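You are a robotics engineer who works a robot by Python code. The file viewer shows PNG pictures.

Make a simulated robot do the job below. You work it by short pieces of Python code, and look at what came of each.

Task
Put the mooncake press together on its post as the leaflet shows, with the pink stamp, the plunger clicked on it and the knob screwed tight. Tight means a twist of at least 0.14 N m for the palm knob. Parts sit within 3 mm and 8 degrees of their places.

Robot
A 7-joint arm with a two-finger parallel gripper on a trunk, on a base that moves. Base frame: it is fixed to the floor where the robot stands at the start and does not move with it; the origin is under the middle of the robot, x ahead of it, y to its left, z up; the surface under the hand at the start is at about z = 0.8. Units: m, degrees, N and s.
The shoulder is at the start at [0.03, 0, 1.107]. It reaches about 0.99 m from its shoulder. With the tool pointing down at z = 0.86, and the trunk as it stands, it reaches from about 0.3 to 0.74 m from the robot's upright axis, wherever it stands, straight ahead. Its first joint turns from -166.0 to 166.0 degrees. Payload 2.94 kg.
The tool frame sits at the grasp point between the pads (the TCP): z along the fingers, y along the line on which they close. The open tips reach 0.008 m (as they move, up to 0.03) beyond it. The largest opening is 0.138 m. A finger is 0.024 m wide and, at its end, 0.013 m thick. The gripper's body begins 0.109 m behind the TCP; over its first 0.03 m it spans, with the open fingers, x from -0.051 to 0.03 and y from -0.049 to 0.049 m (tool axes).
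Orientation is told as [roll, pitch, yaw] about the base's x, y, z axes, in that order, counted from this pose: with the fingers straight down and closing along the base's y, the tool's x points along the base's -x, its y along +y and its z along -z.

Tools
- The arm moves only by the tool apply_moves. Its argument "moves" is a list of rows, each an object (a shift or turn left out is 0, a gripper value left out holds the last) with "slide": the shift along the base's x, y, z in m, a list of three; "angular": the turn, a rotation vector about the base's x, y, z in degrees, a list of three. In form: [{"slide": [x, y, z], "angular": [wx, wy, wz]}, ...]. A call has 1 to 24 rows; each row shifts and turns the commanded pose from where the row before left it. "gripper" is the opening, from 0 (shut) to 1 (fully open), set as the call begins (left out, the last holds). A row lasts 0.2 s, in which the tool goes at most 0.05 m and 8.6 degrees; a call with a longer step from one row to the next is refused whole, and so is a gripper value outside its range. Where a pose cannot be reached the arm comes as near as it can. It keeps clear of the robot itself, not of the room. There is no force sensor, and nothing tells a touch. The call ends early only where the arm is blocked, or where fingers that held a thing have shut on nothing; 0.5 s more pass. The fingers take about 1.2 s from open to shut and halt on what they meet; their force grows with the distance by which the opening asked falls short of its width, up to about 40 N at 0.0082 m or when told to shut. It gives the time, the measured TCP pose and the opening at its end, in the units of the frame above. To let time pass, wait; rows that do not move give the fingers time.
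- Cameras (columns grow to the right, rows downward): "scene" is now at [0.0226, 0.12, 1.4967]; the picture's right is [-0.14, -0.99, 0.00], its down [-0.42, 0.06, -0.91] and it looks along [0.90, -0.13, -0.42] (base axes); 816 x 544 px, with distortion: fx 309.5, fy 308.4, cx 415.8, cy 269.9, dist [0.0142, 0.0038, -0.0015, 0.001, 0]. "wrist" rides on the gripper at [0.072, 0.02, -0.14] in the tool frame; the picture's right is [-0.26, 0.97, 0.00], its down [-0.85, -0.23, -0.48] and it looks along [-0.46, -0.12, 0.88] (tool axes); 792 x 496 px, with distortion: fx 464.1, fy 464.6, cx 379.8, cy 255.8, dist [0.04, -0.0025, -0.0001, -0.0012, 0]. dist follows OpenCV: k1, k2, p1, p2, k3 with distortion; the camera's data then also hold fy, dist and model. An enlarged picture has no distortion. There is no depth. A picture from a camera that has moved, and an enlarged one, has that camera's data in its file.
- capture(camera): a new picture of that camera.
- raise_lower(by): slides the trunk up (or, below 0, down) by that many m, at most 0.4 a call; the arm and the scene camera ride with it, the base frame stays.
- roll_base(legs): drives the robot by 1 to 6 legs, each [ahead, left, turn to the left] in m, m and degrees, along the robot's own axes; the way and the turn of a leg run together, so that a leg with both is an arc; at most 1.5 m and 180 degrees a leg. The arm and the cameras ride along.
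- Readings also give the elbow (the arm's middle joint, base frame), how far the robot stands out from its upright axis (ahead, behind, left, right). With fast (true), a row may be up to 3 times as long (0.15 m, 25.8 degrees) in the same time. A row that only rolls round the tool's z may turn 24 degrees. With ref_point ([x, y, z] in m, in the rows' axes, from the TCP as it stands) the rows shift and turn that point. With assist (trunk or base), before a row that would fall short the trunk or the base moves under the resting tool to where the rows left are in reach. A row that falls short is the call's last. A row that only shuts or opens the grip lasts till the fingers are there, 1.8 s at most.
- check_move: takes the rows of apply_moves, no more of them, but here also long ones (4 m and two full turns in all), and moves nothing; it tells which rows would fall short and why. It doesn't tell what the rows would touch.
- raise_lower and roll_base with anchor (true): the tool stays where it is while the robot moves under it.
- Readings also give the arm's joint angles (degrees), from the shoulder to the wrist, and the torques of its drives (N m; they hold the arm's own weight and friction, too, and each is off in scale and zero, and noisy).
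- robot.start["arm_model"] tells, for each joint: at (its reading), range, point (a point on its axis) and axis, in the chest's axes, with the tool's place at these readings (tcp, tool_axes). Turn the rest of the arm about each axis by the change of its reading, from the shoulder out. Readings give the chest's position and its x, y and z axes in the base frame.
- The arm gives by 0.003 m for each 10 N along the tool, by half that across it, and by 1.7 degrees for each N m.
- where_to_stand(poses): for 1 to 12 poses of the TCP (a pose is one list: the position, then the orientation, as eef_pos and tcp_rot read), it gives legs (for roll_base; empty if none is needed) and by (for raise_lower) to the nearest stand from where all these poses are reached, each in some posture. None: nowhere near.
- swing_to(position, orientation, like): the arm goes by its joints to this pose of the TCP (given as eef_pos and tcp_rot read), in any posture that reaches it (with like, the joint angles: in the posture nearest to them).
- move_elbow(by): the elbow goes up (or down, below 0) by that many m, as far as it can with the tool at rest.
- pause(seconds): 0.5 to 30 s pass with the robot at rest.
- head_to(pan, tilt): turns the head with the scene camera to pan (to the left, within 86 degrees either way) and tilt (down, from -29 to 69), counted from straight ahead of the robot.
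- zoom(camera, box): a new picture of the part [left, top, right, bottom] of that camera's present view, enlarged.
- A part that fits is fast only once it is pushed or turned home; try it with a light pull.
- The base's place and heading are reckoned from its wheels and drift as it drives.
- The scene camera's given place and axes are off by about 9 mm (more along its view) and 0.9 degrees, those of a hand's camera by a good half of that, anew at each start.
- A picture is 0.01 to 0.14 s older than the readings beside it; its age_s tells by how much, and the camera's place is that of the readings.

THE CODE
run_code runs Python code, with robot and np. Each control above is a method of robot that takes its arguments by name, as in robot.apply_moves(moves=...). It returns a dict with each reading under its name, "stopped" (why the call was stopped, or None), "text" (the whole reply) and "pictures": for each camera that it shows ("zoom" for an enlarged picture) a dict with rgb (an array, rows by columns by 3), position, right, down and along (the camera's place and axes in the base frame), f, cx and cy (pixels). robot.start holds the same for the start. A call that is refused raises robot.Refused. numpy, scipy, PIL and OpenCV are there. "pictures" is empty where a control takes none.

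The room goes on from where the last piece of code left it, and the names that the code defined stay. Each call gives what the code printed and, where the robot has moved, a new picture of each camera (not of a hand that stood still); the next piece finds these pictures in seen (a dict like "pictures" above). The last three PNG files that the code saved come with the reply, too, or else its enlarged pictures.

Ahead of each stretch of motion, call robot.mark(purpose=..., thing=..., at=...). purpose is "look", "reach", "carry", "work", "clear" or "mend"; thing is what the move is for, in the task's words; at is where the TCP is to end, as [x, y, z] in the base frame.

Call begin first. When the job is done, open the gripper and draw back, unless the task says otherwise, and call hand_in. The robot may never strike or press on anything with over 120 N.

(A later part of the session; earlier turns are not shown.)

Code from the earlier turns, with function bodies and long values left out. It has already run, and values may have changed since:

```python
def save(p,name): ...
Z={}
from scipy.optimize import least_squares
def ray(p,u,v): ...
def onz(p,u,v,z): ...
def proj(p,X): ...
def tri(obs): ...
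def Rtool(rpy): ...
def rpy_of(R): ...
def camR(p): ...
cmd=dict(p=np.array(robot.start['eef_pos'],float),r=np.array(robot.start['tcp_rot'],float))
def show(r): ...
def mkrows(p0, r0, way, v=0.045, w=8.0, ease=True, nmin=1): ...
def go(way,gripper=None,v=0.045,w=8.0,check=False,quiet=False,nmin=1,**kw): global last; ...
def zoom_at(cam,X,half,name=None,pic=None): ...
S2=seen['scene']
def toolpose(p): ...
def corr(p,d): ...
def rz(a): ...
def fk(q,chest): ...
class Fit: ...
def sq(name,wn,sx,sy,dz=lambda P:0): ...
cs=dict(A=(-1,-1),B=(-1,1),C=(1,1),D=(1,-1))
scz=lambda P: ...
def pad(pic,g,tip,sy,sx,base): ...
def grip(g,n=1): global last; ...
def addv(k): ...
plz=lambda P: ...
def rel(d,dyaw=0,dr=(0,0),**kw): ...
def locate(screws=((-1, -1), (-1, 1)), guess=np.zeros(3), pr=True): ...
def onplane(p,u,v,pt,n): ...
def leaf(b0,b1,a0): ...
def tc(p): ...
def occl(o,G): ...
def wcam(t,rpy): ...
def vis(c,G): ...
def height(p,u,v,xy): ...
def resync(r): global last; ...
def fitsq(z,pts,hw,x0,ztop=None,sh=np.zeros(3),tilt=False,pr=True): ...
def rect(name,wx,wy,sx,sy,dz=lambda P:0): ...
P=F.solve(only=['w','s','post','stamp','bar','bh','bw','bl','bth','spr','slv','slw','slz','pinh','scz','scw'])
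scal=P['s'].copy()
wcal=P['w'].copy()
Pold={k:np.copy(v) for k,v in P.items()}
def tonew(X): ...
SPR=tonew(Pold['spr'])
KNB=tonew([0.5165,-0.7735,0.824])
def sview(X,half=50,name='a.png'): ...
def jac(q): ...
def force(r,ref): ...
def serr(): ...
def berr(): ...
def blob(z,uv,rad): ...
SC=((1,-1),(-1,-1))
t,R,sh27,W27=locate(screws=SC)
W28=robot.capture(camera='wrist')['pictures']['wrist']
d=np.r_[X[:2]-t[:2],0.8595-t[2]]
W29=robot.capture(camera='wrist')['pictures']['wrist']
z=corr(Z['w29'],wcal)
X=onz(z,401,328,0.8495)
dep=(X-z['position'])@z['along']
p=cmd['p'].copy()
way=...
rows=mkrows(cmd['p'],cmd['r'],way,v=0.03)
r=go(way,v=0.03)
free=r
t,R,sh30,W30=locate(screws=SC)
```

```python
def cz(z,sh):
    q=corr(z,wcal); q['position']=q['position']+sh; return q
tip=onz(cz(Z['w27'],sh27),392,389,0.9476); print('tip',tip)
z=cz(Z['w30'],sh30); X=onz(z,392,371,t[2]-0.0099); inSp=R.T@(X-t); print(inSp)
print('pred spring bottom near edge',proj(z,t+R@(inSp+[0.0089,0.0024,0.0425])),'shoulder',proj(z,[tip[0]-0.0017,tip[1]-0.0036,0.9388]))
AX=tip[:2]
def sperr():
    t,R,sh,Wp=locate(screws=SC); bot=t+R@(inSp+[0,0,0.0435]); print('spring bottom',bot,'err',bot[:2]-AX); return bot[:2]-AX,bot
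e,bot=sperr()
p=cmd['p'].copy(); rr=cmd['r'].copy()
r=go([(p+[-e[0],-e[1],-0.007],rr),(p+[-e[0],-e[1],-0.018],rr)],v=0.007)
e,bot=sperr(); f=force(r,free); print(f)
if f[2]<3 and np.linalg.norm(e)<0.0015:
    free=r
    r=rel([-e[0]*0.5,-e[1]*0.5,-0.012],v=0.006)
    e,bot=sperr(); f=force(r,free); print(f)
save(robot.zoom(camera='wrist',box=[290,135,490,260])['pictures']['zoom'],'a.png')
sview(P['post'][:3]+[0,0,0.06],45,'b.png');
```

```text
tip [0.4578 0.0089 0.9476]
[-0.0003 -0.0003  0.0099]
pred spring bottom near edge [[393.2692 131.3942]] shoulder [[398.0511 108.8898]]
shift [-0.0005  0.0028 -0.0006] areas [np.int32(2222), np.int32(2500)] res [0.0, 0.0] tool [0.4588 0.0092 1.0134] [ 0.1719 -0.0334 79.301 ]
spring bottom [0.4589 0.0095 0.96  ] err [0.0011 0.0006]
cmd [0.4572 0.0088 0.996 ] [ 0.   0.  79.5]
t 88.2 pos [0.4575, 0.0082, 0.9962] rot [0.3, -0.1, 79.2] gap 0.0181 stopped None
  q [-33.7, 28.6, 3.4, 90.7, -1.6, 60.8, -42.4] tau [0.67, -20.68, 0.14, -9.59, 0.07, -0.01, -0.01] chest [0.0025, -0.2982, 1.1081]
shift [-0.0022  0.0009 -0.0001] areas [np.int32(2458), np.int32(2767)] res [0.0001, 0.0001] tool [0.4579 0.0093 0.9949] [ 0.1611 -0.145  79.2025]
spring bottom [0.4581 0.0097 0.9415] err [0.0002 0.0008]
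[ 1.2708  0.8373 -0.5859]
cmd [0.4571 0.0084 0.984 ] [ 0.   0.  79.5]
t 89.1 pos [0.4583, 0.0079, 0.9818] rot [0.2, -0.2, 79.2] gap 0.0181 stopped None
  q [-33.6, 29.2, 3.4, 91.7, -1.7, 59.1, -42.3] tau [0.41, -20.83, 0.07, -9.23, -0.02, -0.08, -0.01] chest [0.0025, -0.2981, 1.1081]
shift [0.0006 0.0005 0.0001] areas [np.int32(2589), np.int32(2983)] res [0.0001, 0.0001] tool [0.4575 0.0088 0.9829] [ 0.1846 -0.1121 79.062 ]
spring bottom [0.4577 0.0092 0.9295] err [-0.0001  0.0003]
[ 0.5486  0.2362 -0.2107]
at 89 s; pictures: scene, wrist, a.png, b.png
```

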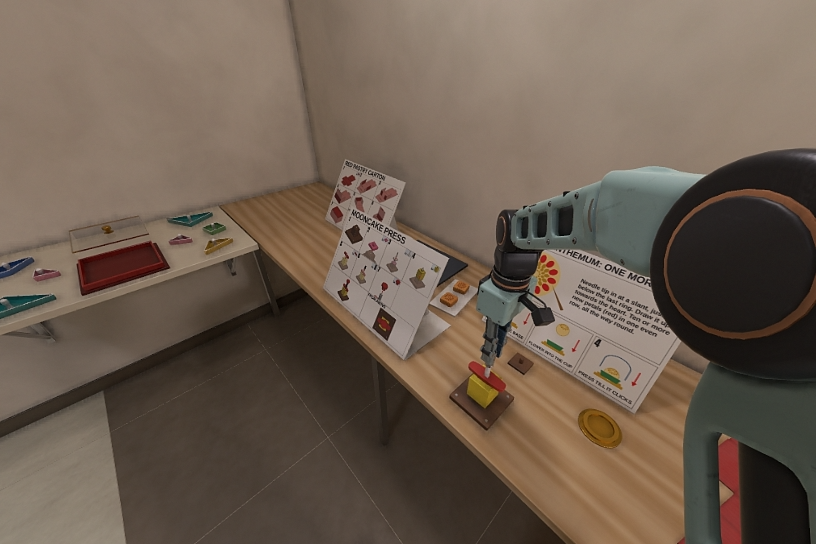

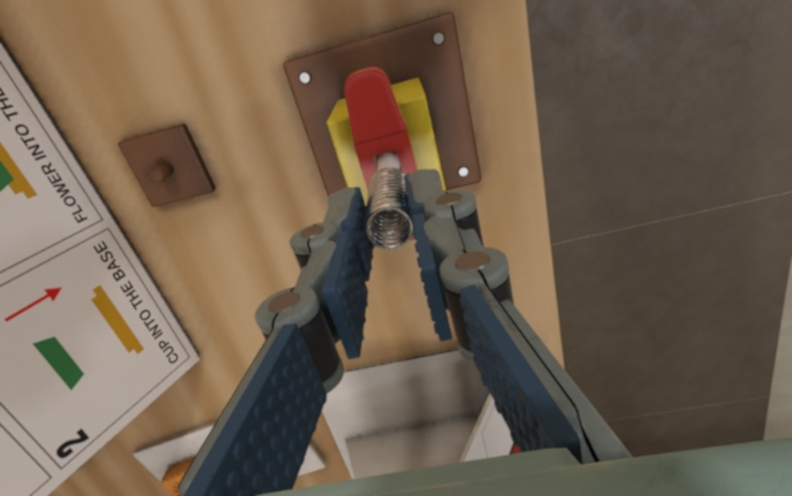

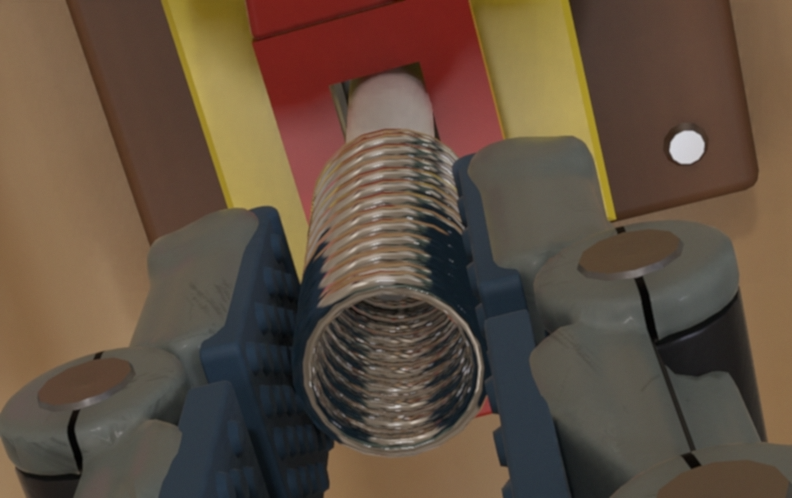

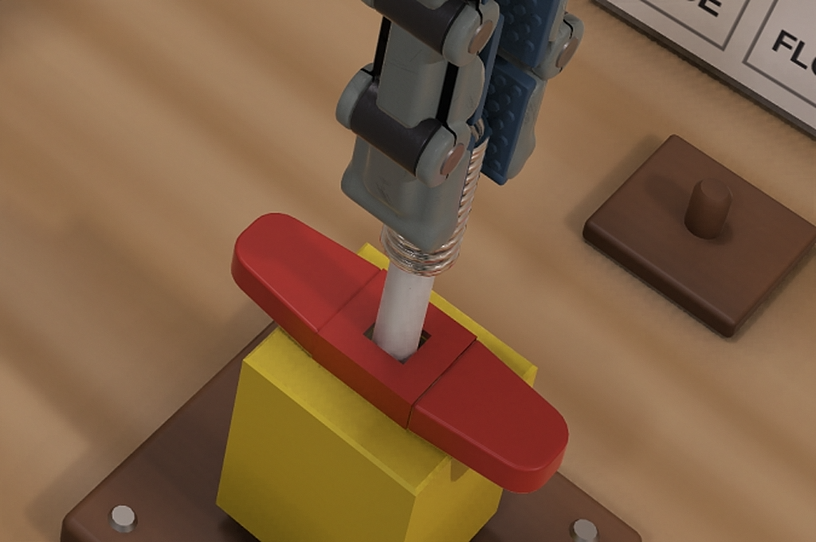

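```python
free=r
r=rel([0,-0.0001,0.8918-bot[2]],v=0.011)
e,bot=sperr(); f=force(r,free); print(f)
save(robot.zoom(camera='wrist',box=[290,145,490,270])['pictures']['zoom'],'a.png')
sview(P['post'][:3]+[0,0,0.05],40,'b.png'); save(Z['w18k'],'c.png')
```

```text
cmd [0.4571 0.0083 0.9463] [ 0.   0.  79.5]
t 90.4 pos [0.4569, 0.0068, 0.9469] rot [0.2, -0.2, 79.2] gap 0.0181 stopped None
  q [-33.7, 32.1, 3.5, 93.7, -2.0, 54.3, -42.0] tau [1.55, -19.87, -0.08, -7.82, -0.02, -0.18, -0.08] chest [0.0022, -0.2982, 1.1081]
shift [-0.0012  0.0045  0.0011] areas [np.int32(3252), np.int32(3760)] res [0.0, 0.0] tool [0.4569 0.0101 0.9465] [ 0.1554 -0.0208 79.214 ]
spring bottom [0.4571 0.0104 0.8931] err [-0.0008  0.0014]
[0.3172 1.5886 1.822 ]
at 90 s; pictures: scene, wrist, a.png, b.png, c.png
```

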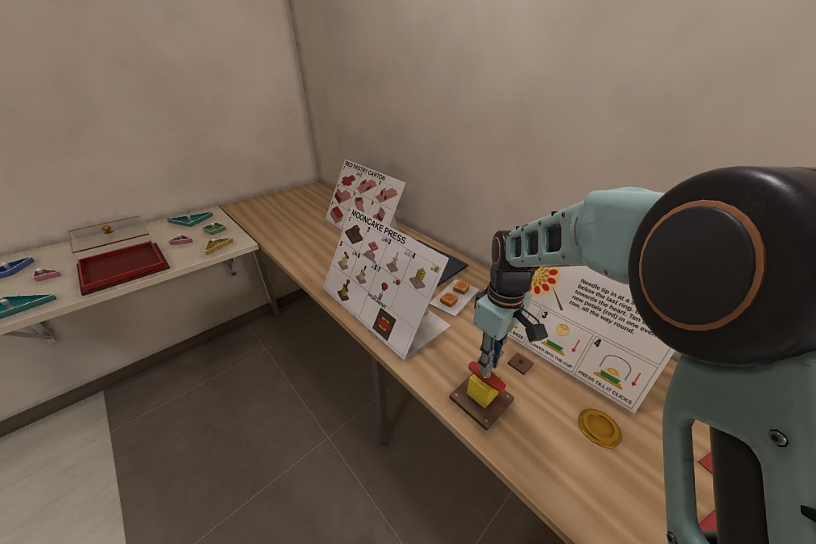

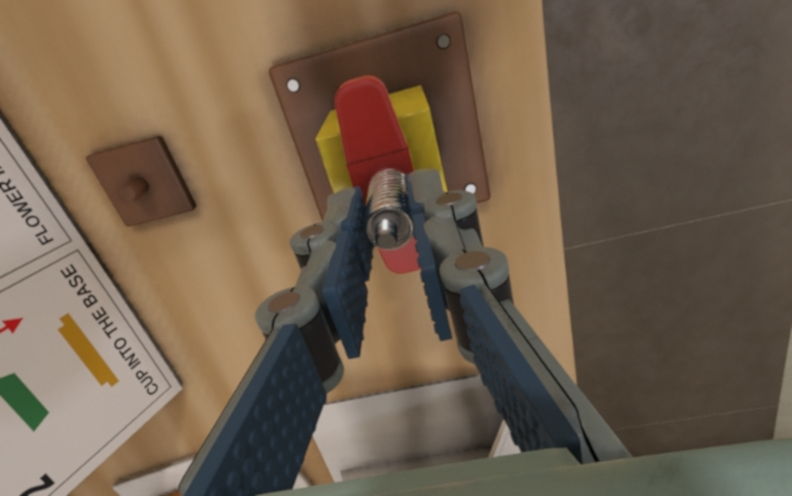

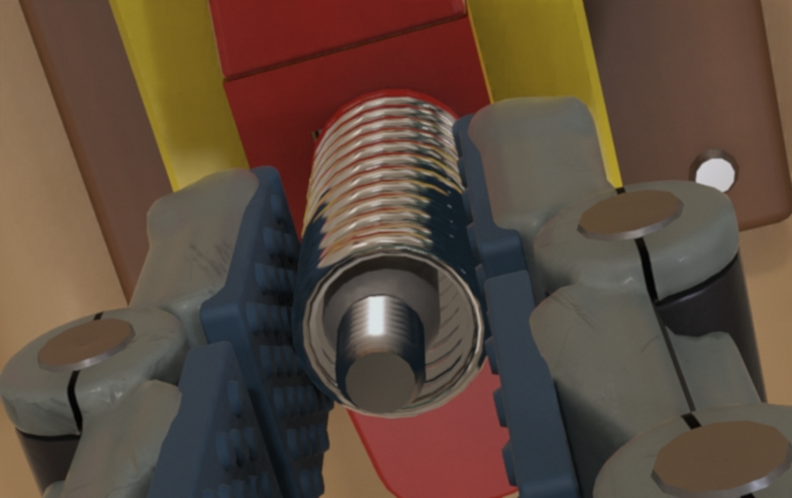

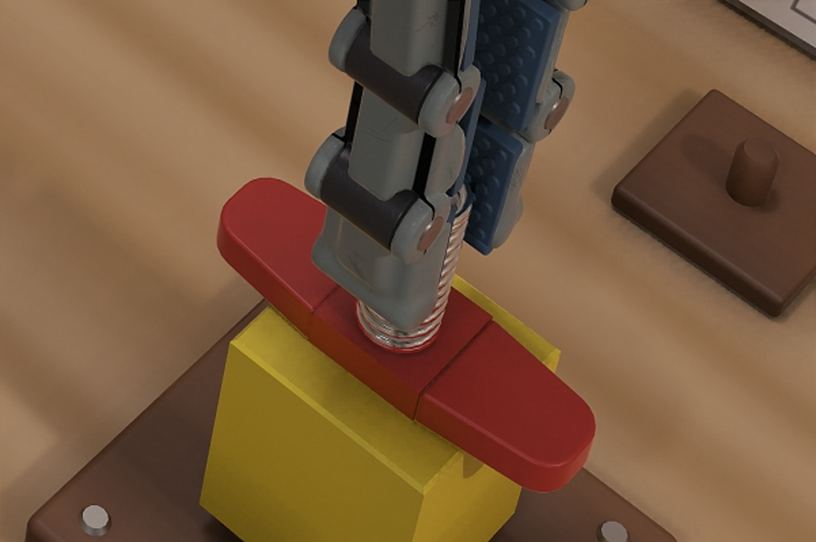

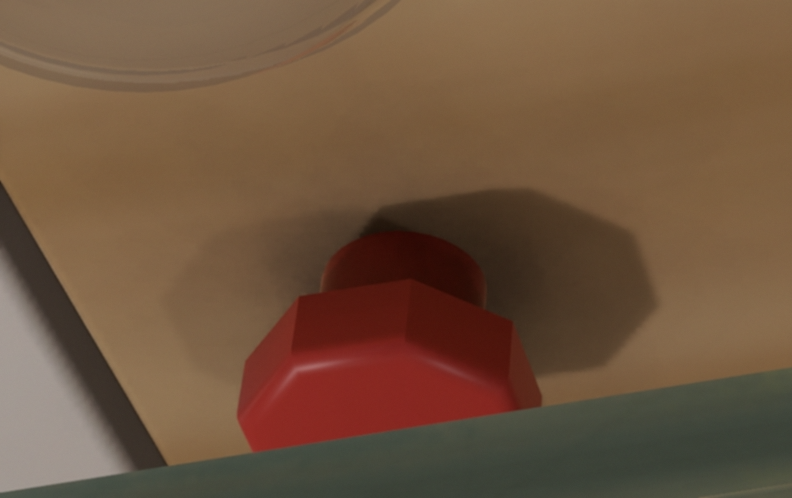

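```python
r=rel([0.0009,-0.0013,0.0005])
e,bot=sperr()
robot.mark(purpose='clear',thing='spring',at=[0.458,0.008,1.0])
r=grip(0.48)
t,R,sh31,W31=locate(screws=SC)
Z['w31']=robot.zoom(camera='wrist',box=[250,70,550,280])['pictures']['zoom']; save(Z['w31'],'a.png')
z=corr(Z['w18k'],wcal)
V=np.array([onz(z,u,v,0.8113) for u,v in [(245,361),(299,296),(411,279),(513,321),(542,399)]]); print(V,(V[0]+V[4])/2,np.linalg.norm(V[0]-V[4]))
for i in range(4):
    d=V[i+1]-V[i]; print(np.linalg.norm(d),np.degrees(np.arctan2(d[1],d[0]))%45)
print('neck',onz(z,321,288,0.801),onz(z,487,295,0.801))
print(r['text'])
```

```text
cmd [0.458  0.007  0.9468] [ 0.   0.  79.5]
t 90.9 pos [0.4573, 0.0074, 0.9473] rot [0.3, -0.2, 79.2] gap 0.0181 stopped None
  q [-33.5, 32.0, 3.5, 93.8, -2.0, 54.3, -42.1] tau [1.33, -20.81, -0.22, -9.02, -0.01, 0.04, -0.04] chest [0.0024, -0.2982, 1.108]
shift [-0.0013  0.0019 -0.    ] areas [np.int32(3248), np.int32(3757)] res [0.0001, 0.0001] tool [0.4574 0.0091 0.9464] [ 0.1859 -0.1177 79.103 ]
spring bottom [0.4576 0.0094 0.893 ] err [-0.0002  0.0005]
t 91.9 pos [0.4582, 0.0061, 0.9459] rot [-0.1, 0.1, 79.7] gap 0.066 stopped None
  q [-33.8, 32.0, 3.4, 93.8, -2.5, 54.3, -42.2] tau [0.98, -21.02, 0.19, -8.81, 0.04, -0.04, -0.1] chest [0.0024, -0.2982, 1.1081]
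shift [-0.0007  0.0011  0.001 ] areas [np.int32(3336), np.int32(3739)] res [0.0, 0.0] tool [0.4576 0.0084 0.9465] [-0.1787  0.2159 79.6713]
[[ 0.5118 -0.7878  0.8113]
 [ 0.5034 -0.774   0.8113]
 [ 0.5073 -0.7582  0.8113]
 [ 0.5211 -0.7497  0.8113]
 [ 0.5375 -0.7539  0.8113]] [ 0.5247 -0.7709  0.8113] 0.042556971681489364
0.01622643067315665 31.120204748048735
0.01621929642691915 31.27968972846432
0.01626481578745804 31.60554829548025
0.016948556847078196 30.430611344230492
neck [ 0.5141 -0.7781  0.801 ] [ 0.526  -0.7573  0.801 ]
time_s: 91.9
eef_pos: [0.4582, 0.0061, 0.9459]
tcp_rot: [-0.1, 0.1, 79.7]
finger_gap: 0.066
joint angles: [-33.8, 32.0, 3.4, 93.8, -2.5, 54.3, -42.2]
joint torques: [0.98, -21.02, 0.19, -8.81, 0.04, -0.04, -0.1]
elbow: [0.2133, -0.1733, 1.3947]
joints allow a turn about the tool's z of: [260.0, -170.0]
trunk travel left (down, up): [-0.328, 0.126]
robot x, y, heading: [0.0044, -0.2989, -0.8]
stands out: [0.508, 0.283, 0.363, 0.283]
chest position: [0.0024, -0.2982, 1.1081]
chest axes: [[0.9999, -0.0106, 0.0], [0.0106, 0.9999, 0.0], [0.0, 0.0, 1.0]]
head pan, tilt: [34.9, 35.1]
at 92 s; pictures: scene, wrist, a.png
```

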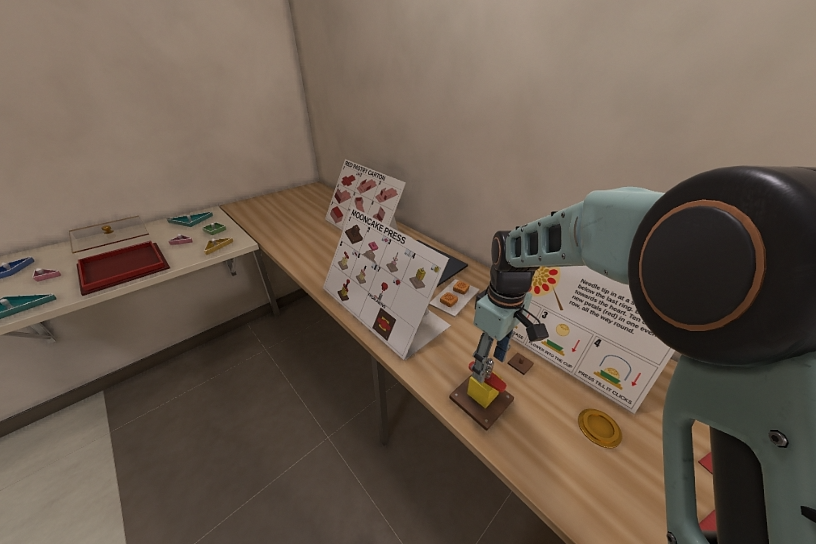

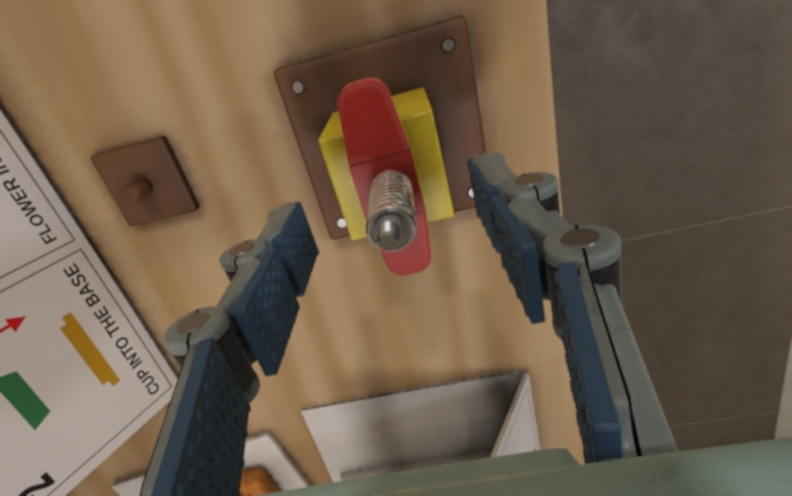

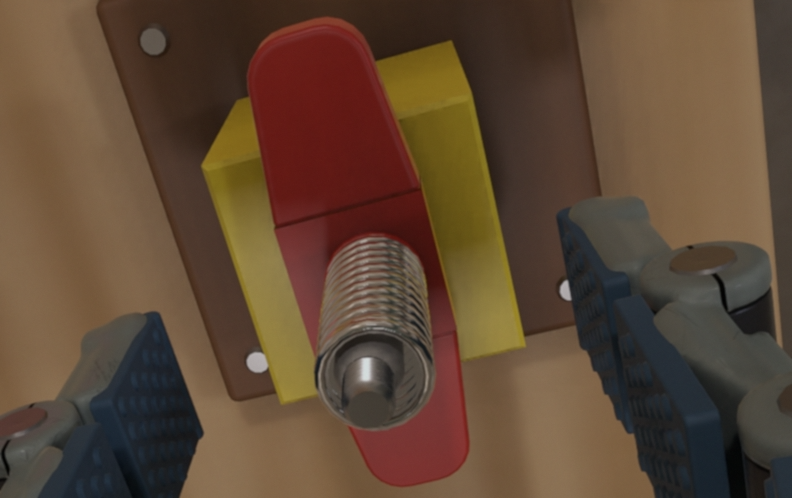

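```python
print('cloth',onz(corr(S2,scal),580,175,0.8),onz(corr(S2,scal),595,183,0.8))
z=cz(Z['w31'],sh31); TIP=onz(z,368,411,0.9476); print('tip',TIP)
s31=fitsq(Z['w31'],dict(A=(201,165),B=(473,96),C=(526,347),D=(281,405)),0.026,[0.458,0.009,0.881,79],sh=sh31,tilt=True)
robot.mark(purpose='reach',thing='palm knob',at=[0.521,-0.768,0.838])
way=[([0.458,0.007,0.997],[0,0,79.5]),([0.461,-0.04,1.02],[0,0,79.5]),([0.49,-0.40,1.02],[0,0,78]),([0.517,-0.73,0.95],[0,0,76.5]),([0.521,-0.768,0.885],[0,0,76.3])]
rows=mkrows(cmd['p'],cmd['r'],way); print(len(rows),np.round(cmd['p']+np.cumsum([x['slide'] for x in rows],0),3)[:5]); txt=robot.check_move(moves=rows)['text']; print(txt)
if 'every row' in txt:
    r=go(way)
    W32=robot.capture(camera='wrist')['pictures']['wrist']
    Z['w32']=zoom_at('wrist',KNB,90,'a.png',corr(W32,wcal))
    Z['s32']=sview(P['post'][:3]+[0,0,0.04],45,'b.png')
```

```text
cloth [ 0.547  -1.0714  0.8   ] [ 0.4795 -1.071   0.8   ]
tip [0.4584 0.0091 0.9476]
fit [ 0.4583  0.0088  0.8825 79.6233  0.1901  1.3023  0.02  ] res [ 0.5  1.4  0.2 -1.5 -0.5  1.  -0.4 -0.8]
21 [[ 0.458  0.007  0.977]
 [ 0.459 -0.004  1.009]
 [ 0.462 -0.05   1.02 ]
 [ 0.465 -0.092  1.02 ]
 [ 0.468 -0.135  1.02 ]]
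every row is in reach
cmd [ 0.521 -0.768  0.885] [ 0.   0.  76.3]
t 96.6 pos [0.5211, -0.768, 0.8824] rot [0.4, -0.1, 76.5] gap 0.066 stopped None
  q [39.7, 64.1, -9.4, 45.2, 8.8, 71.6, -123.8] tau [0.4, -28.91, -1.7, -9.87, 0.02, -0.08, -0.07] chest [0.0023, -0.2981, 1.1077]
at 97 s; pictures: scene, wrist, a.png, b.png
```

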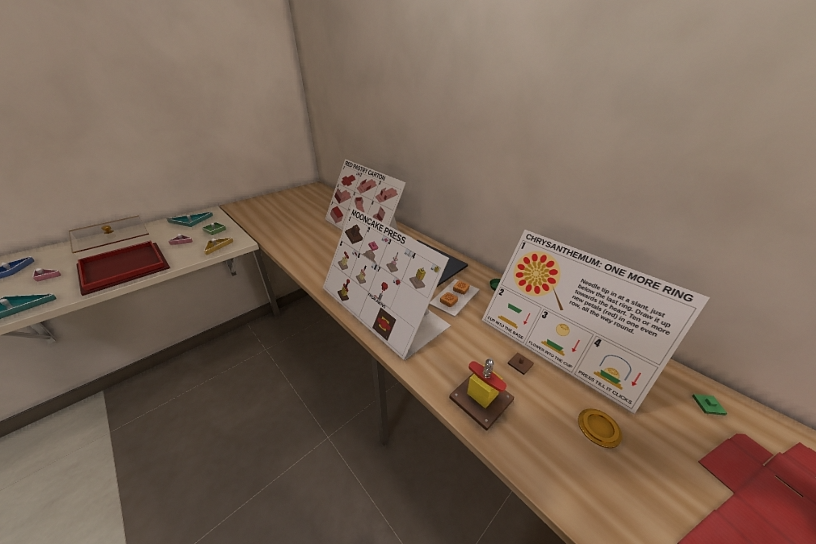

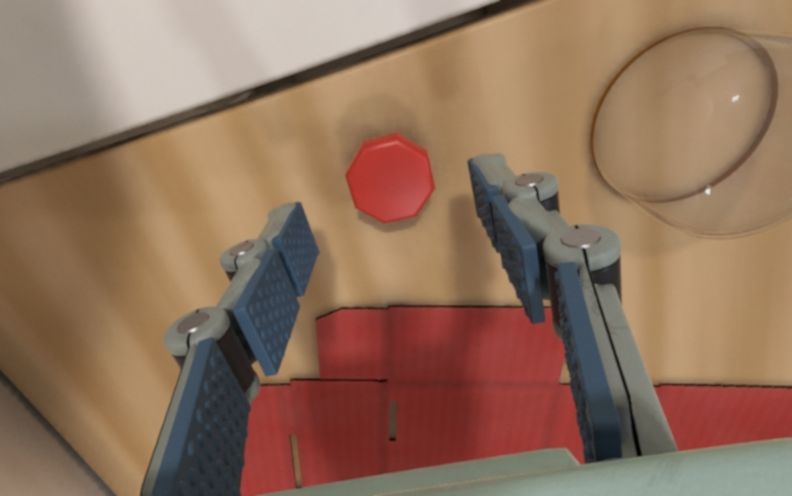

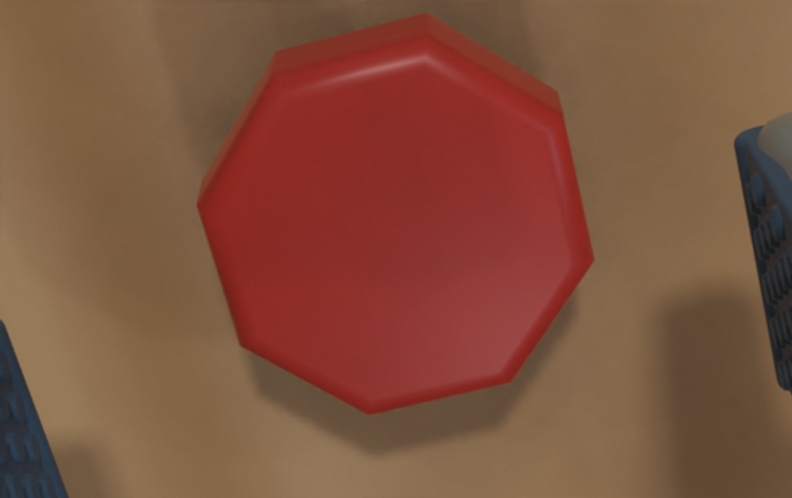

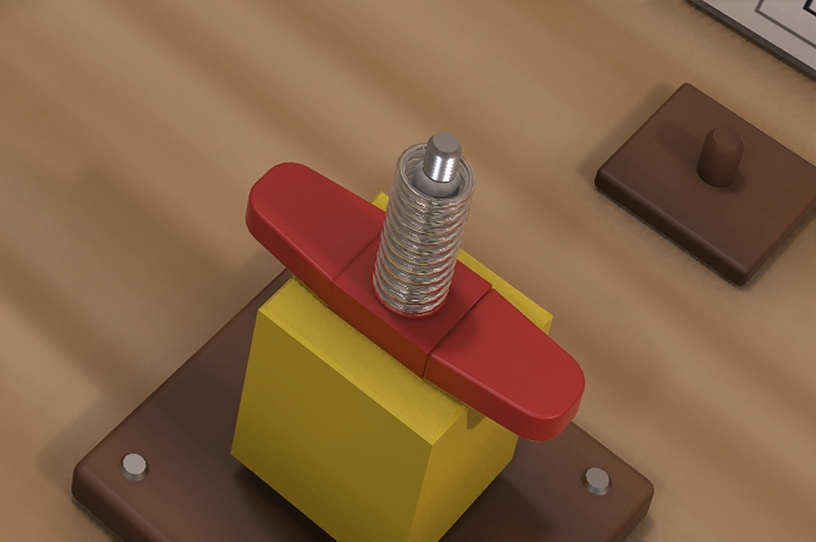

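```python
def fitoct(z,up,low,Rr,x0,sh=np.zeros(3),ztop=None):
    zc=cz(z,sh)
    def verts(x,dz): 
        a=np.radians(x[3]+22.5+45*np.arange(8)); rr=x[5] if Rr is None else Rr
        return proj(zc,x[:3]+np.c_[rr*np.cos(a),rr*np.sin(a),np.full(8,dz)])
    def res(x):
        o=[]
        for pts,dz in ((up,0),(low,-x[4])):
            Vv=verts(x,dz)
            for uv in pts: d=Vv-uv; o.append(d[np.argmin(np.linalg.norm(d,axis=1))])
        o.append([0 if ztop is None else (x[2]-ztop)*1e6,(x[5]-0.021)*1e-3,(x[4]-0.01)*1e-1]); return np.concatenate(o)
    so=least_squares(res,np.r_[x0,0.01,0.021],x_scale=[.001,.001,.001,1,.001,.001]); print('oct',so.x,np.round(so.fun[:-3],1)); return so.x
t,R=toolpose(W32); print(t,rpy_of(R))
k=fitoct(Z['w32'],[(197,205),(240,346),(370,415),(511,382),(595,260),(563,112)],[(276,51),(426,13),(557,90)],0.021,[0.52,-0.767,0.821,76])
d=k[:3]+[0,0,0.016]-t; print(d)
r=rel(d,k[3]-rpy_of(R)[2],dr=-rpy_of(R)[:2]*0.5,gripper=0.42,v=0.015)
W33=robot.capture(camera='wrist')['pictures']['wrist']
Z['w33']=robot.zoom(camera='wrist',box=[270,135,510,285])['pictures']['zoom']; save(Z['w33'],'a.png')
```

```text
[ 0.521  -0.7693  0.8829] [ 0.2179 -0.0105 76.6429]
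oct [ 0.5206 -0.7688  0.8228 76.4475  0.0086  0.021 ] [-0.5  0.7 -0.2 -0.8 -1.2 -0.1  1.8 -0.9  0.  -0.5  0.2  1.5  0.   0.3 -0.1 -0.7 -0.1  0.4]
[-0.0004  0.0005 -0.0442]
cmd [ 0.5206 -0.7675  0.8408] [-0.1089  0.0052 76.1046]
t 97.7 pos [0.5219, -0.7682, 0.8406] rot [-0.1, 0.2, 76.1] gap 0.0581 stopped None
  q [38.8, 66.7, -11.3, 47.2, 11.2, 66.7, -124.5] tau [0.95, -29.3, -1.64, -10.11, 0.0, 0.0, -0.07] chest [0.002, -0.2989, 1.1071]
at 98 s; pictures: scene, wrist, a.png
```

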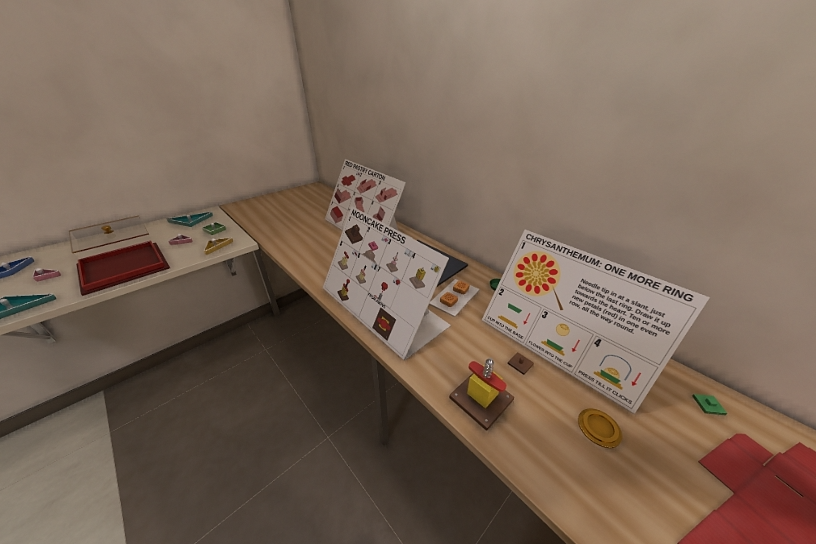

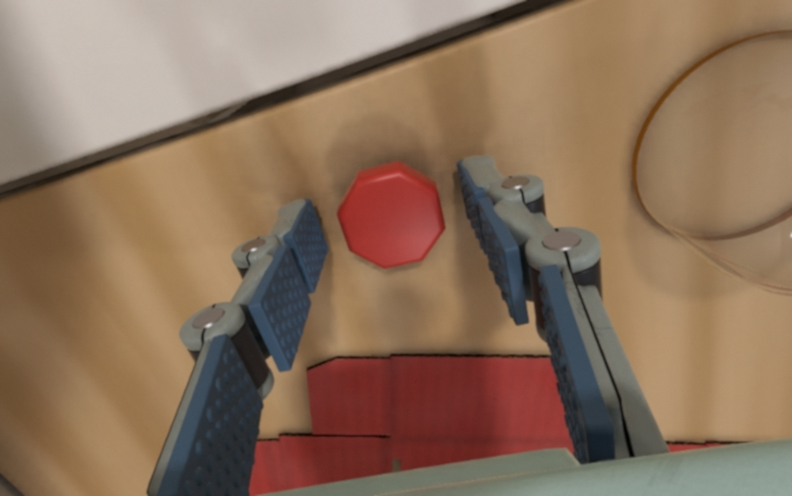

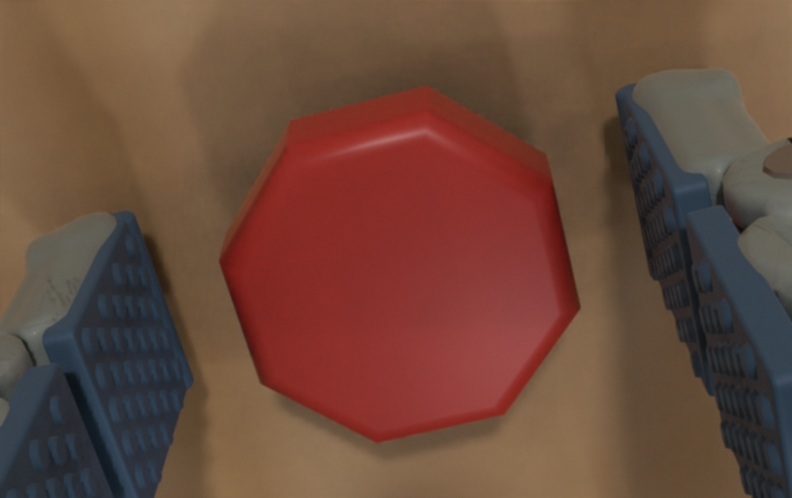

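```python
t,R=toolpose(W33); print(t,rpy_of(R))
k=fitoct(Z['w33'],[(219,262),(260,383),(379,443),(504,414),(581,308),(552,177)],[(291,120),(427,86),(546,154)],0.021,[0.52,-0.767,0.821,76]); ih=R.T@(k[:3]-t); print('in hand',ih)
assert abs(ih[0])<0.0012
r=grip(0.15)
assert 0.035<r['finger_gap']<0.041
robot.mark(purpose='carry',thing='palm knob',at=[0.458,0.009,0.987])
way=[([0.519,-0.755,0.91],[0,0,80]),([0.50,-0.45,1.02],[0,0,125]),([0.465,-0.06,1.03],[0,0,190]),([0.4585,0.0075,1.004],[0,0,197])]
rows=mkrows(cmd['p'],cmd['r'],way); print(len(rows),np.round(cmd['p']+np.cumsum([x['slide'] for x in rows],0),3)[-5:]); txt=robot.check_move(moves=rows)['text']; print(txt)
if 'every row' in txt:
    r=go(way); free=r; print(r['text'])
    W34=robot.capture(camera='wrist')['pictures']['wrist']
    Z['w34']=robot.zoom(camera='wrist',box=[270,135,510,285])['pictures']['zoom']; save(Z['w34'],'a.png')
    Z['s34']=sview(P['post'][:3]+[0,0,0.07],55,'b.png')
```

```text
[ 0.5218 -0.7696  0.8395] [-0.0528  0.2453 76.0671]
oct [ 0.5216 -0.7686  0.8217 76.3231  0.0086  0.021 ] [-0.2 -0.1 -0.1 -0.2 -2.1 -0.7  2.6 -1.   0.3 -0.6  0.5  2.5 -0.4  0.7 -0.5 -0.5 -0.1 -0.2]
in hand [-0.0011  0.0005  0.0178]
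t 98.5 pos [0.5218, -0.7682, 0.8409] rot [-0.1, 0.2, 76.1] gap 0.0417 stopped None
  q [38.8, 66.7, -11.3, 47.2, 11.2, 66.7, -124.5] tau [0.84, -28.78, -1.73, -9.74, 0.0, -0.01, -0.06] chest [0.0019, -0.2988, 1.1071]
Traceback (most recent call last):
  File "code65", line 5, in <module>
    assert 0.035<r['finger_gap']<0.041
           ^^^^^^^^^^^^^^^^^^^^^^^^^^^
AssertionError
at 99 s; pictures: scene, wrist
```

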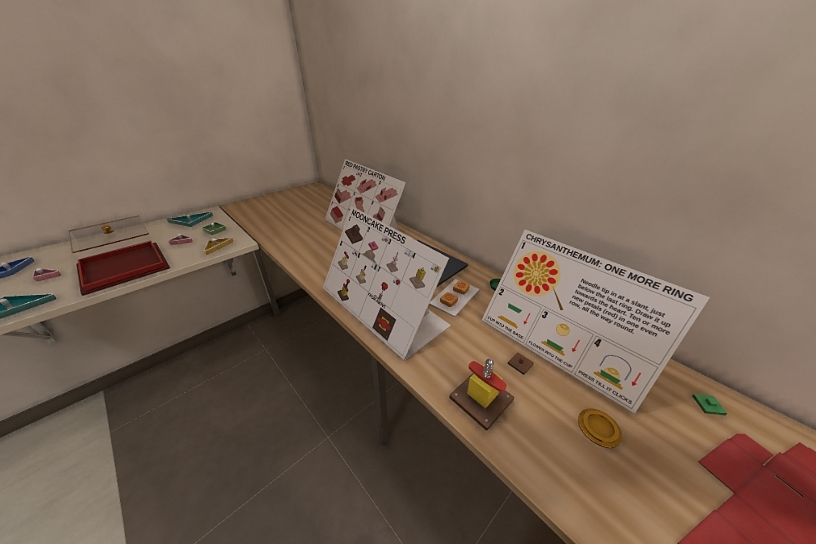

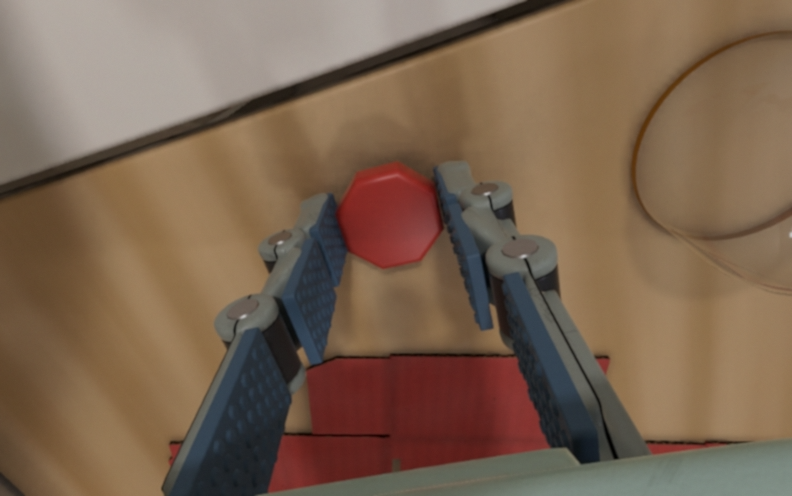

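```python
c=robot.capture(camera='wrist'); print(c['text'])
Z['w33b']=robot.zoom(camera='wrist',box=[270,135,510,285])['pictures']['zoom']; save(Z['w33b'],'a.png')
```

```text
taken
at 99 s; pictures: a.png
```

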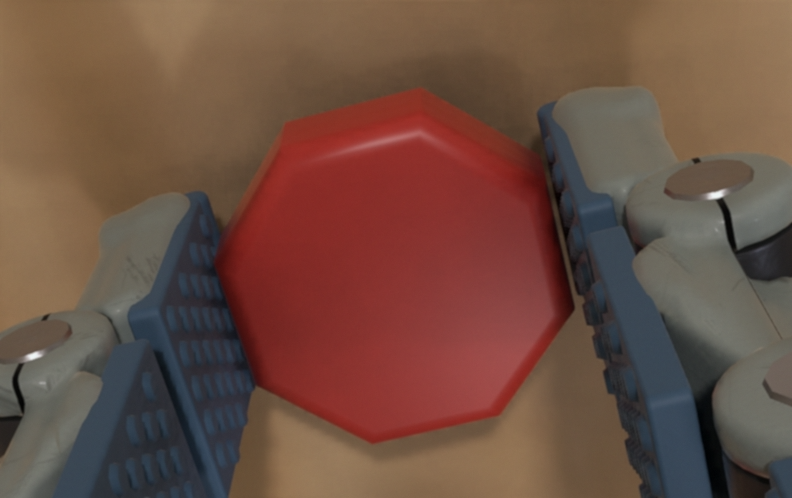

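```python
robot.mark(purpose='carry',thing='palm knob',at=[0.458,0.009,0.987])
way=[([0.519,-0.755,0.91],[0,0,80]),([0.50,-0.45,1.02],[0,0,125]),([0.465,-0.06,1.03],[0,0,190]),([0.4593,0.0078,1.004],[0,0,197])]
rows=mkrows(cmd['p'],cmd['r'],way); print(len(rows),np.round(cmd['p']+np.cumsum([x['slide'] for x in rows],0),3)[-5:]); txt=robot.check_move(moves=rows)['text']; print(txt)
if 'every row' in txt:
    r=go(way); free=r; print(r['text'])
    W34=robot.capture(camera='wrist')['pictures']['wrist']
    Z['w34']=robot.zoom(camera='wrist',box=[270,135,510,285])['pictures']['zoom']; save(Z['w34'],'a.png')
    Z['s34']=sview(P['post'][:3]+[0,0,0.07],55,'b.png')
```

```text
22 [[ 0.471 -0.128  1.03 ]
 [ 0.467 -0.088  1.03 ]
 [ 0.464 -0.049  1.029]
 [ 0.461 -0.011  1.013]
 [ 0.459  0.008  1.004]]
every row is in reach
cmd [0.4593 0.0078 1.004 ] [  0.   0. 197.]
t 103.4 pos [0.4585, 0.0067, 1.0011] rot [-0.2, -0.1, -163.0] gap 0.0417 stopped None
  q [-18.3, 29.9, 24.6, 90.0, -13.2, 63.0, -151.6] tau [1.0, -20.7, 2.68, -9.53, 0.08, -0.1, -0.11] chest [0.0019, -0.2988, 1.1071]
time_s: 103.4
eef_pos: [0.4585, 0.0067, 1.0011]
tcp_rot: [-0.2, -0.1, -163.0]
finger_gap: 0.0417
joint angles: [-18.3, 29.9, 24.6, 90.0, -13.2, 63.0, -151.6]
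joint torques: [1.0, -20.7, 2.68, -9.53, 0.08, -0.1, -0.11]
elbow: [0.226, -0.2219, 1.4056]
joints allow a turn about the tool's z of: [360.0, -50.0]
trunk travel left (down, up): [-0.328, 0.126]
robot x, y, heading: [0.0044, -0.2989, -0.8]
stands out: [0.551, 0.283, 0.363, 0.283]
chest position: [0.0019, -0.2988, 1.1071]
chest axes: [[0.9999, -0.0106, 0.0], [0.0106, 0.9999, 0.0], [0.0, 0.0, 1.0]]
head pan, tilt: [34.9, 35.1]
at 103 s; pictures: scene, wrist, a.png, b.png
```

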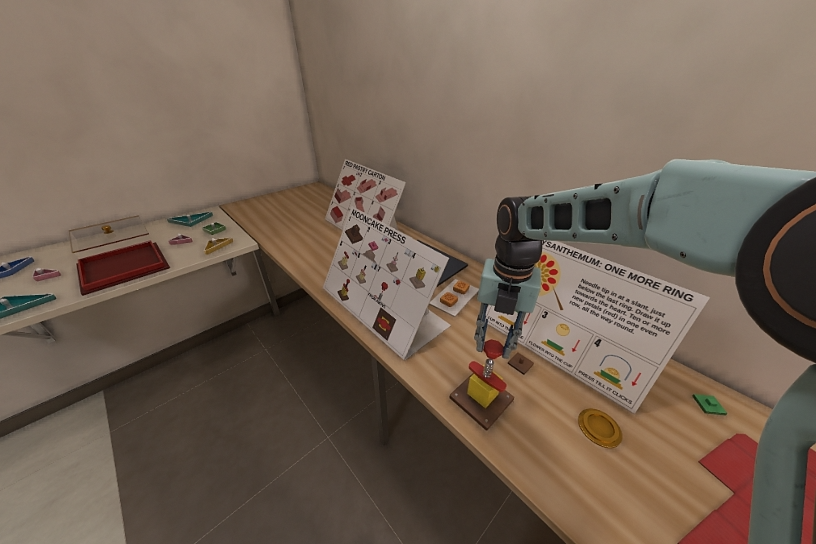

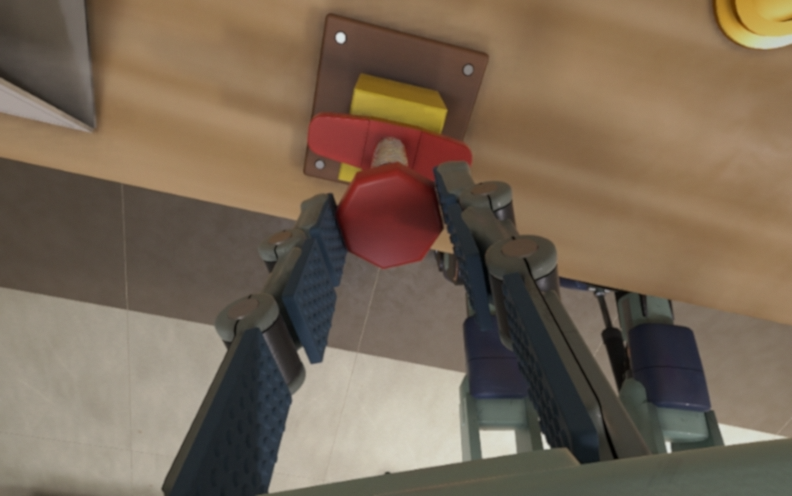

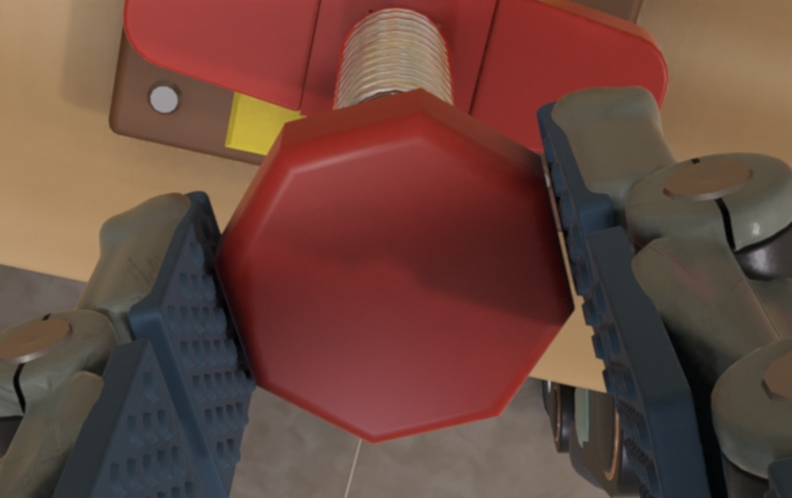

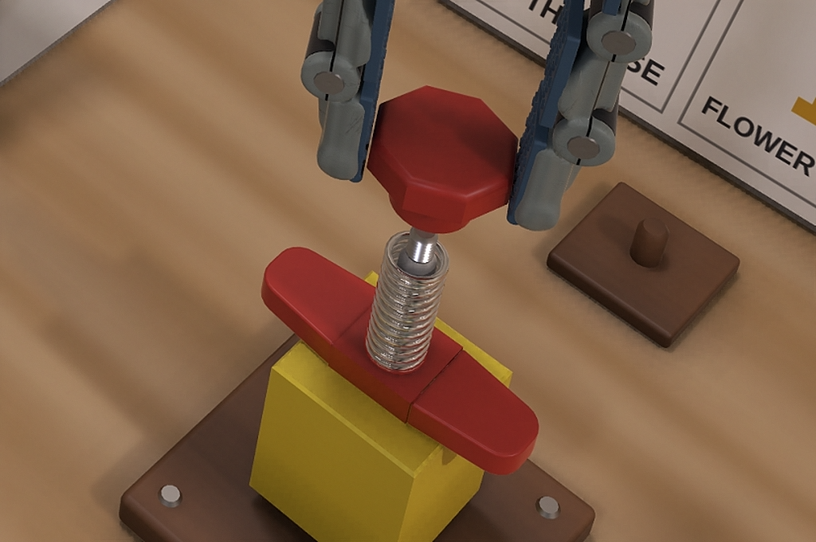

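```python
def best_screws(yaw):
    c=np.array([np.cos(np.radians(yaw+165)),np.sin(np.radians(yaw+165)),0])
    S=sorted(cs.values(),key=lambda s:-(rz(P['post'][3])@np.array([*s,0]))@c); return tuple(S[:2])
t,R,sh,Wp=locate(screws=best_screws(cmd['r'][2])); locate(screws=((1,1),(1,-1),(-1,1)))
k=fitoct(Z['w34'],[(214,263),(254,384),(373,444),(499,415),(575,309),(546,178)],[(286,122),(421,88),(541,155)],0.021,[t[0],t[1],t[2]-0.018,197],sh=sh); inK=R.T@(k[:3]-t); print('in hand',inK)
KB=inK+[0,0,0.0225]
AX=(TIP[:2]+P['post'][:2])/2; print(AX)
def kerr():
    t,R,sh,Wp=locate(screws=best_screws(cmd['r'][2])); bot=t+R@KB; print('knob bottom',bot,'err',bot[:2]-AX); return bot[:2]-AX,bot
e,bot=kerr()
r=rel([-e[0],-e[1],0.9505-bot[2]],dr=-rpy_of(R)[:2]*0.5,v=0.006); free=r
e,bot=kerr()
Z['s35']=sview(P['post'][:3]+[0,0,0.08],35,'b.png')
```

```text
shift [-0.0019  0.0008 -0.0005] areas [np.int32(2593), np.int32(2433)] res [0.0001, 0.0001] tool [0.4583 0.009  1.0028] [  -0.1885   -0.034  -162.9715]
shift [-0.0019  0.0008 -0.0003] areas [np.int32(2593), np.int32(2434), np.int32(1801)] res [0.0, 0.0001, 0.0001] tool [0.4583 0.009  1.003 ] [  -0.1885   -0.034  -162.9715]
oct [  0.4572   0.0089   0.985  197.292    0.0084   0.021 ] [-0.8  0.   0.6 -0.4 -1.4 -1.   2.2 -1.2  0.6 -0.4  0.7  3.  -1.1  0.3 -0.1 -0.9 -0.5  0.4]
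in hand [-0.001  -0.0001  0.0178]
[0.4582 0.0091]
shift [-0.0019  0.0008 -0.0005] areas [np.int32(2594), np.int32(2434)] res [0.0001, 0.0001] tool [0.4583 0.009  1.0028] [  -0.1885   -0.034  -162.9715]
knob bottom [0.4572 0.009  0.9625] err [-0.001  -0.0002]
cmd [0.4603 0.008  0.992 ] [  0.0942   0.017  197.    ]
t 104.4 pos [0.4606, 0.0069, 0.99] rot [0.2, 0.1, -163.0] gap 0.0417 stopped None
  q [-18.8, 30.8, 24.2, 90.6, -14.1, 61.7, -150.8] tau [0.7, -20.7, 1.59, -9.84, -0.04, 0.02, -0.04] chest [0.0019, -0.2988, 1.1071]
shift [-0.0023  0.002  -0.0004] areas [np.int32(2762), np.int32(2564)] res [0.0, 0.0] tool [0.4588 0.0093 0.991 ] [   0.2282    0.1019 -162.9447]
knob bottom [0.4579 0.009  0.9507] err [-0.0003 -0.0001]
at 104 s; pictures: scene, wrist, b.png
```

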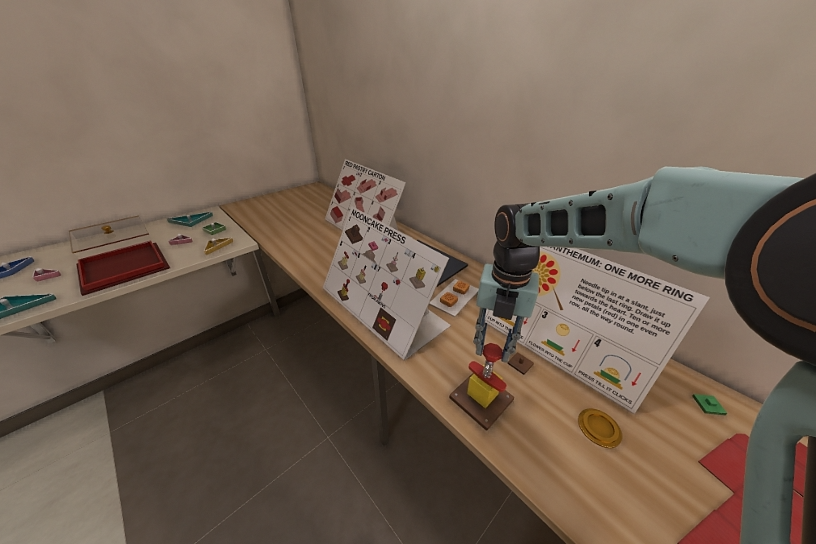

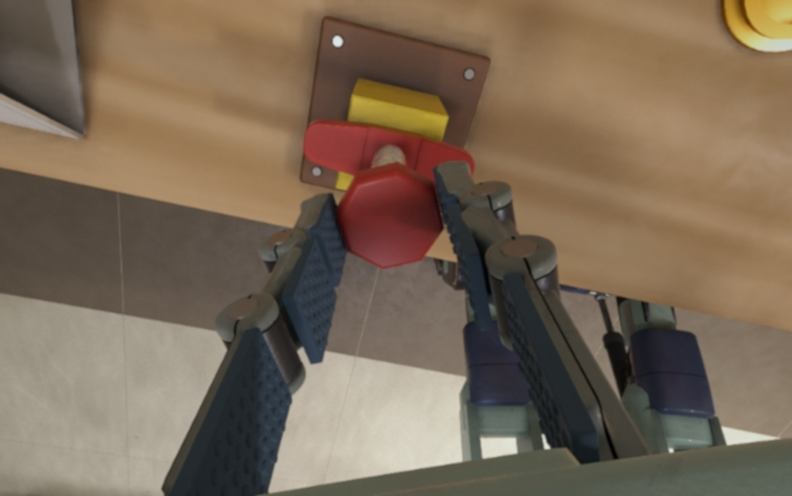

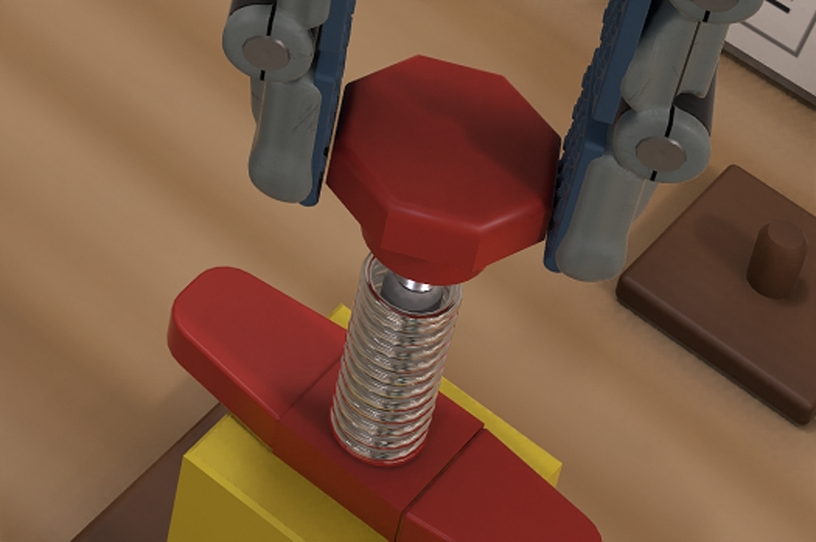

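```python
zoff=cmd['p'][2]-bot[2]
r=rel([0.0001,0,-0.007],v=0.004)
e,bot=kerr(); f=force(r,free); print(f,'lag',bot[2]+zoff-cmd['p'][2])
if bot[2]+zoff-cmd['p'][2]<0.0008:
    r=rel([0,0,-0.003],v=0.003)
    e,bot=kerr(); f=force(r,free); print(f,'lag',bot[2]+zoff-cmd['p'][2])
Z['s36']=sview(P['post'][:3]+[0,0,0.08],35,'b.png')
```

```text
cmd [0.4604 0.008  0.985 ] [  0.0942   0.017  197.    ]
t 105.1 pos [0.4595, 0.0085, 0.9838] rot [0.3, 0.1, -163.0] gap 0.0417 stopped None
  q [-18.9, 31.4, 24.1, 90.9, -14.4, 60.9, -150.6] tau [1.14, -20.49, 2.37, -10.23, 0.07, 0.02, -0.09] chest [0.0021, -0.2987, 1.107]
shift [-0.0015  0.0033  0.0007] areas [np.int32(2864), np.int32(2653)] res [0.0001, 0.0001] tool [0.4597 0.0098 0.9839] [   0.354     0.0632 -163.0575]
knob bottom [0.4587 0.0094 0.9437] err [0.0005 0.0003]
[-0.3674 -0.6646  0.1527] lag -4.3663500538637656e-05
cmd [0.4604 0.008  0.982 ] [  0.0942   0.017  197.    ]
t 105.6 pos [0.4595, 0.0081, 0.9836] rot [0.2, 0.1, -163.0] gap 0.0417 stopped None
  q [-18.8, 31.4, 24.1, 91.0, -14.3, 60.7, -150.8] tau [1.38, -17.29, 1.48, -7.97, -0.16, -0.25, -0.07] chest [0.0016, -0.2989, 1.1072]
shift [-0.0009  0.0009  0.0005] areas [np.int32(2868), np.int32(2669)] res [0.0, 0.0] tool [0.4598 0.0089 0.9838] [   0.0765    0.127  -162.9648]
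knob bottom [0.4588 0.0087 0.9435] err [ 0.0006 -0.0004]
[-0.7868 -0.2634  6.8867] lag 0.0027966991959997856
at 106 s; pictures: scene, wrist, b.png
```

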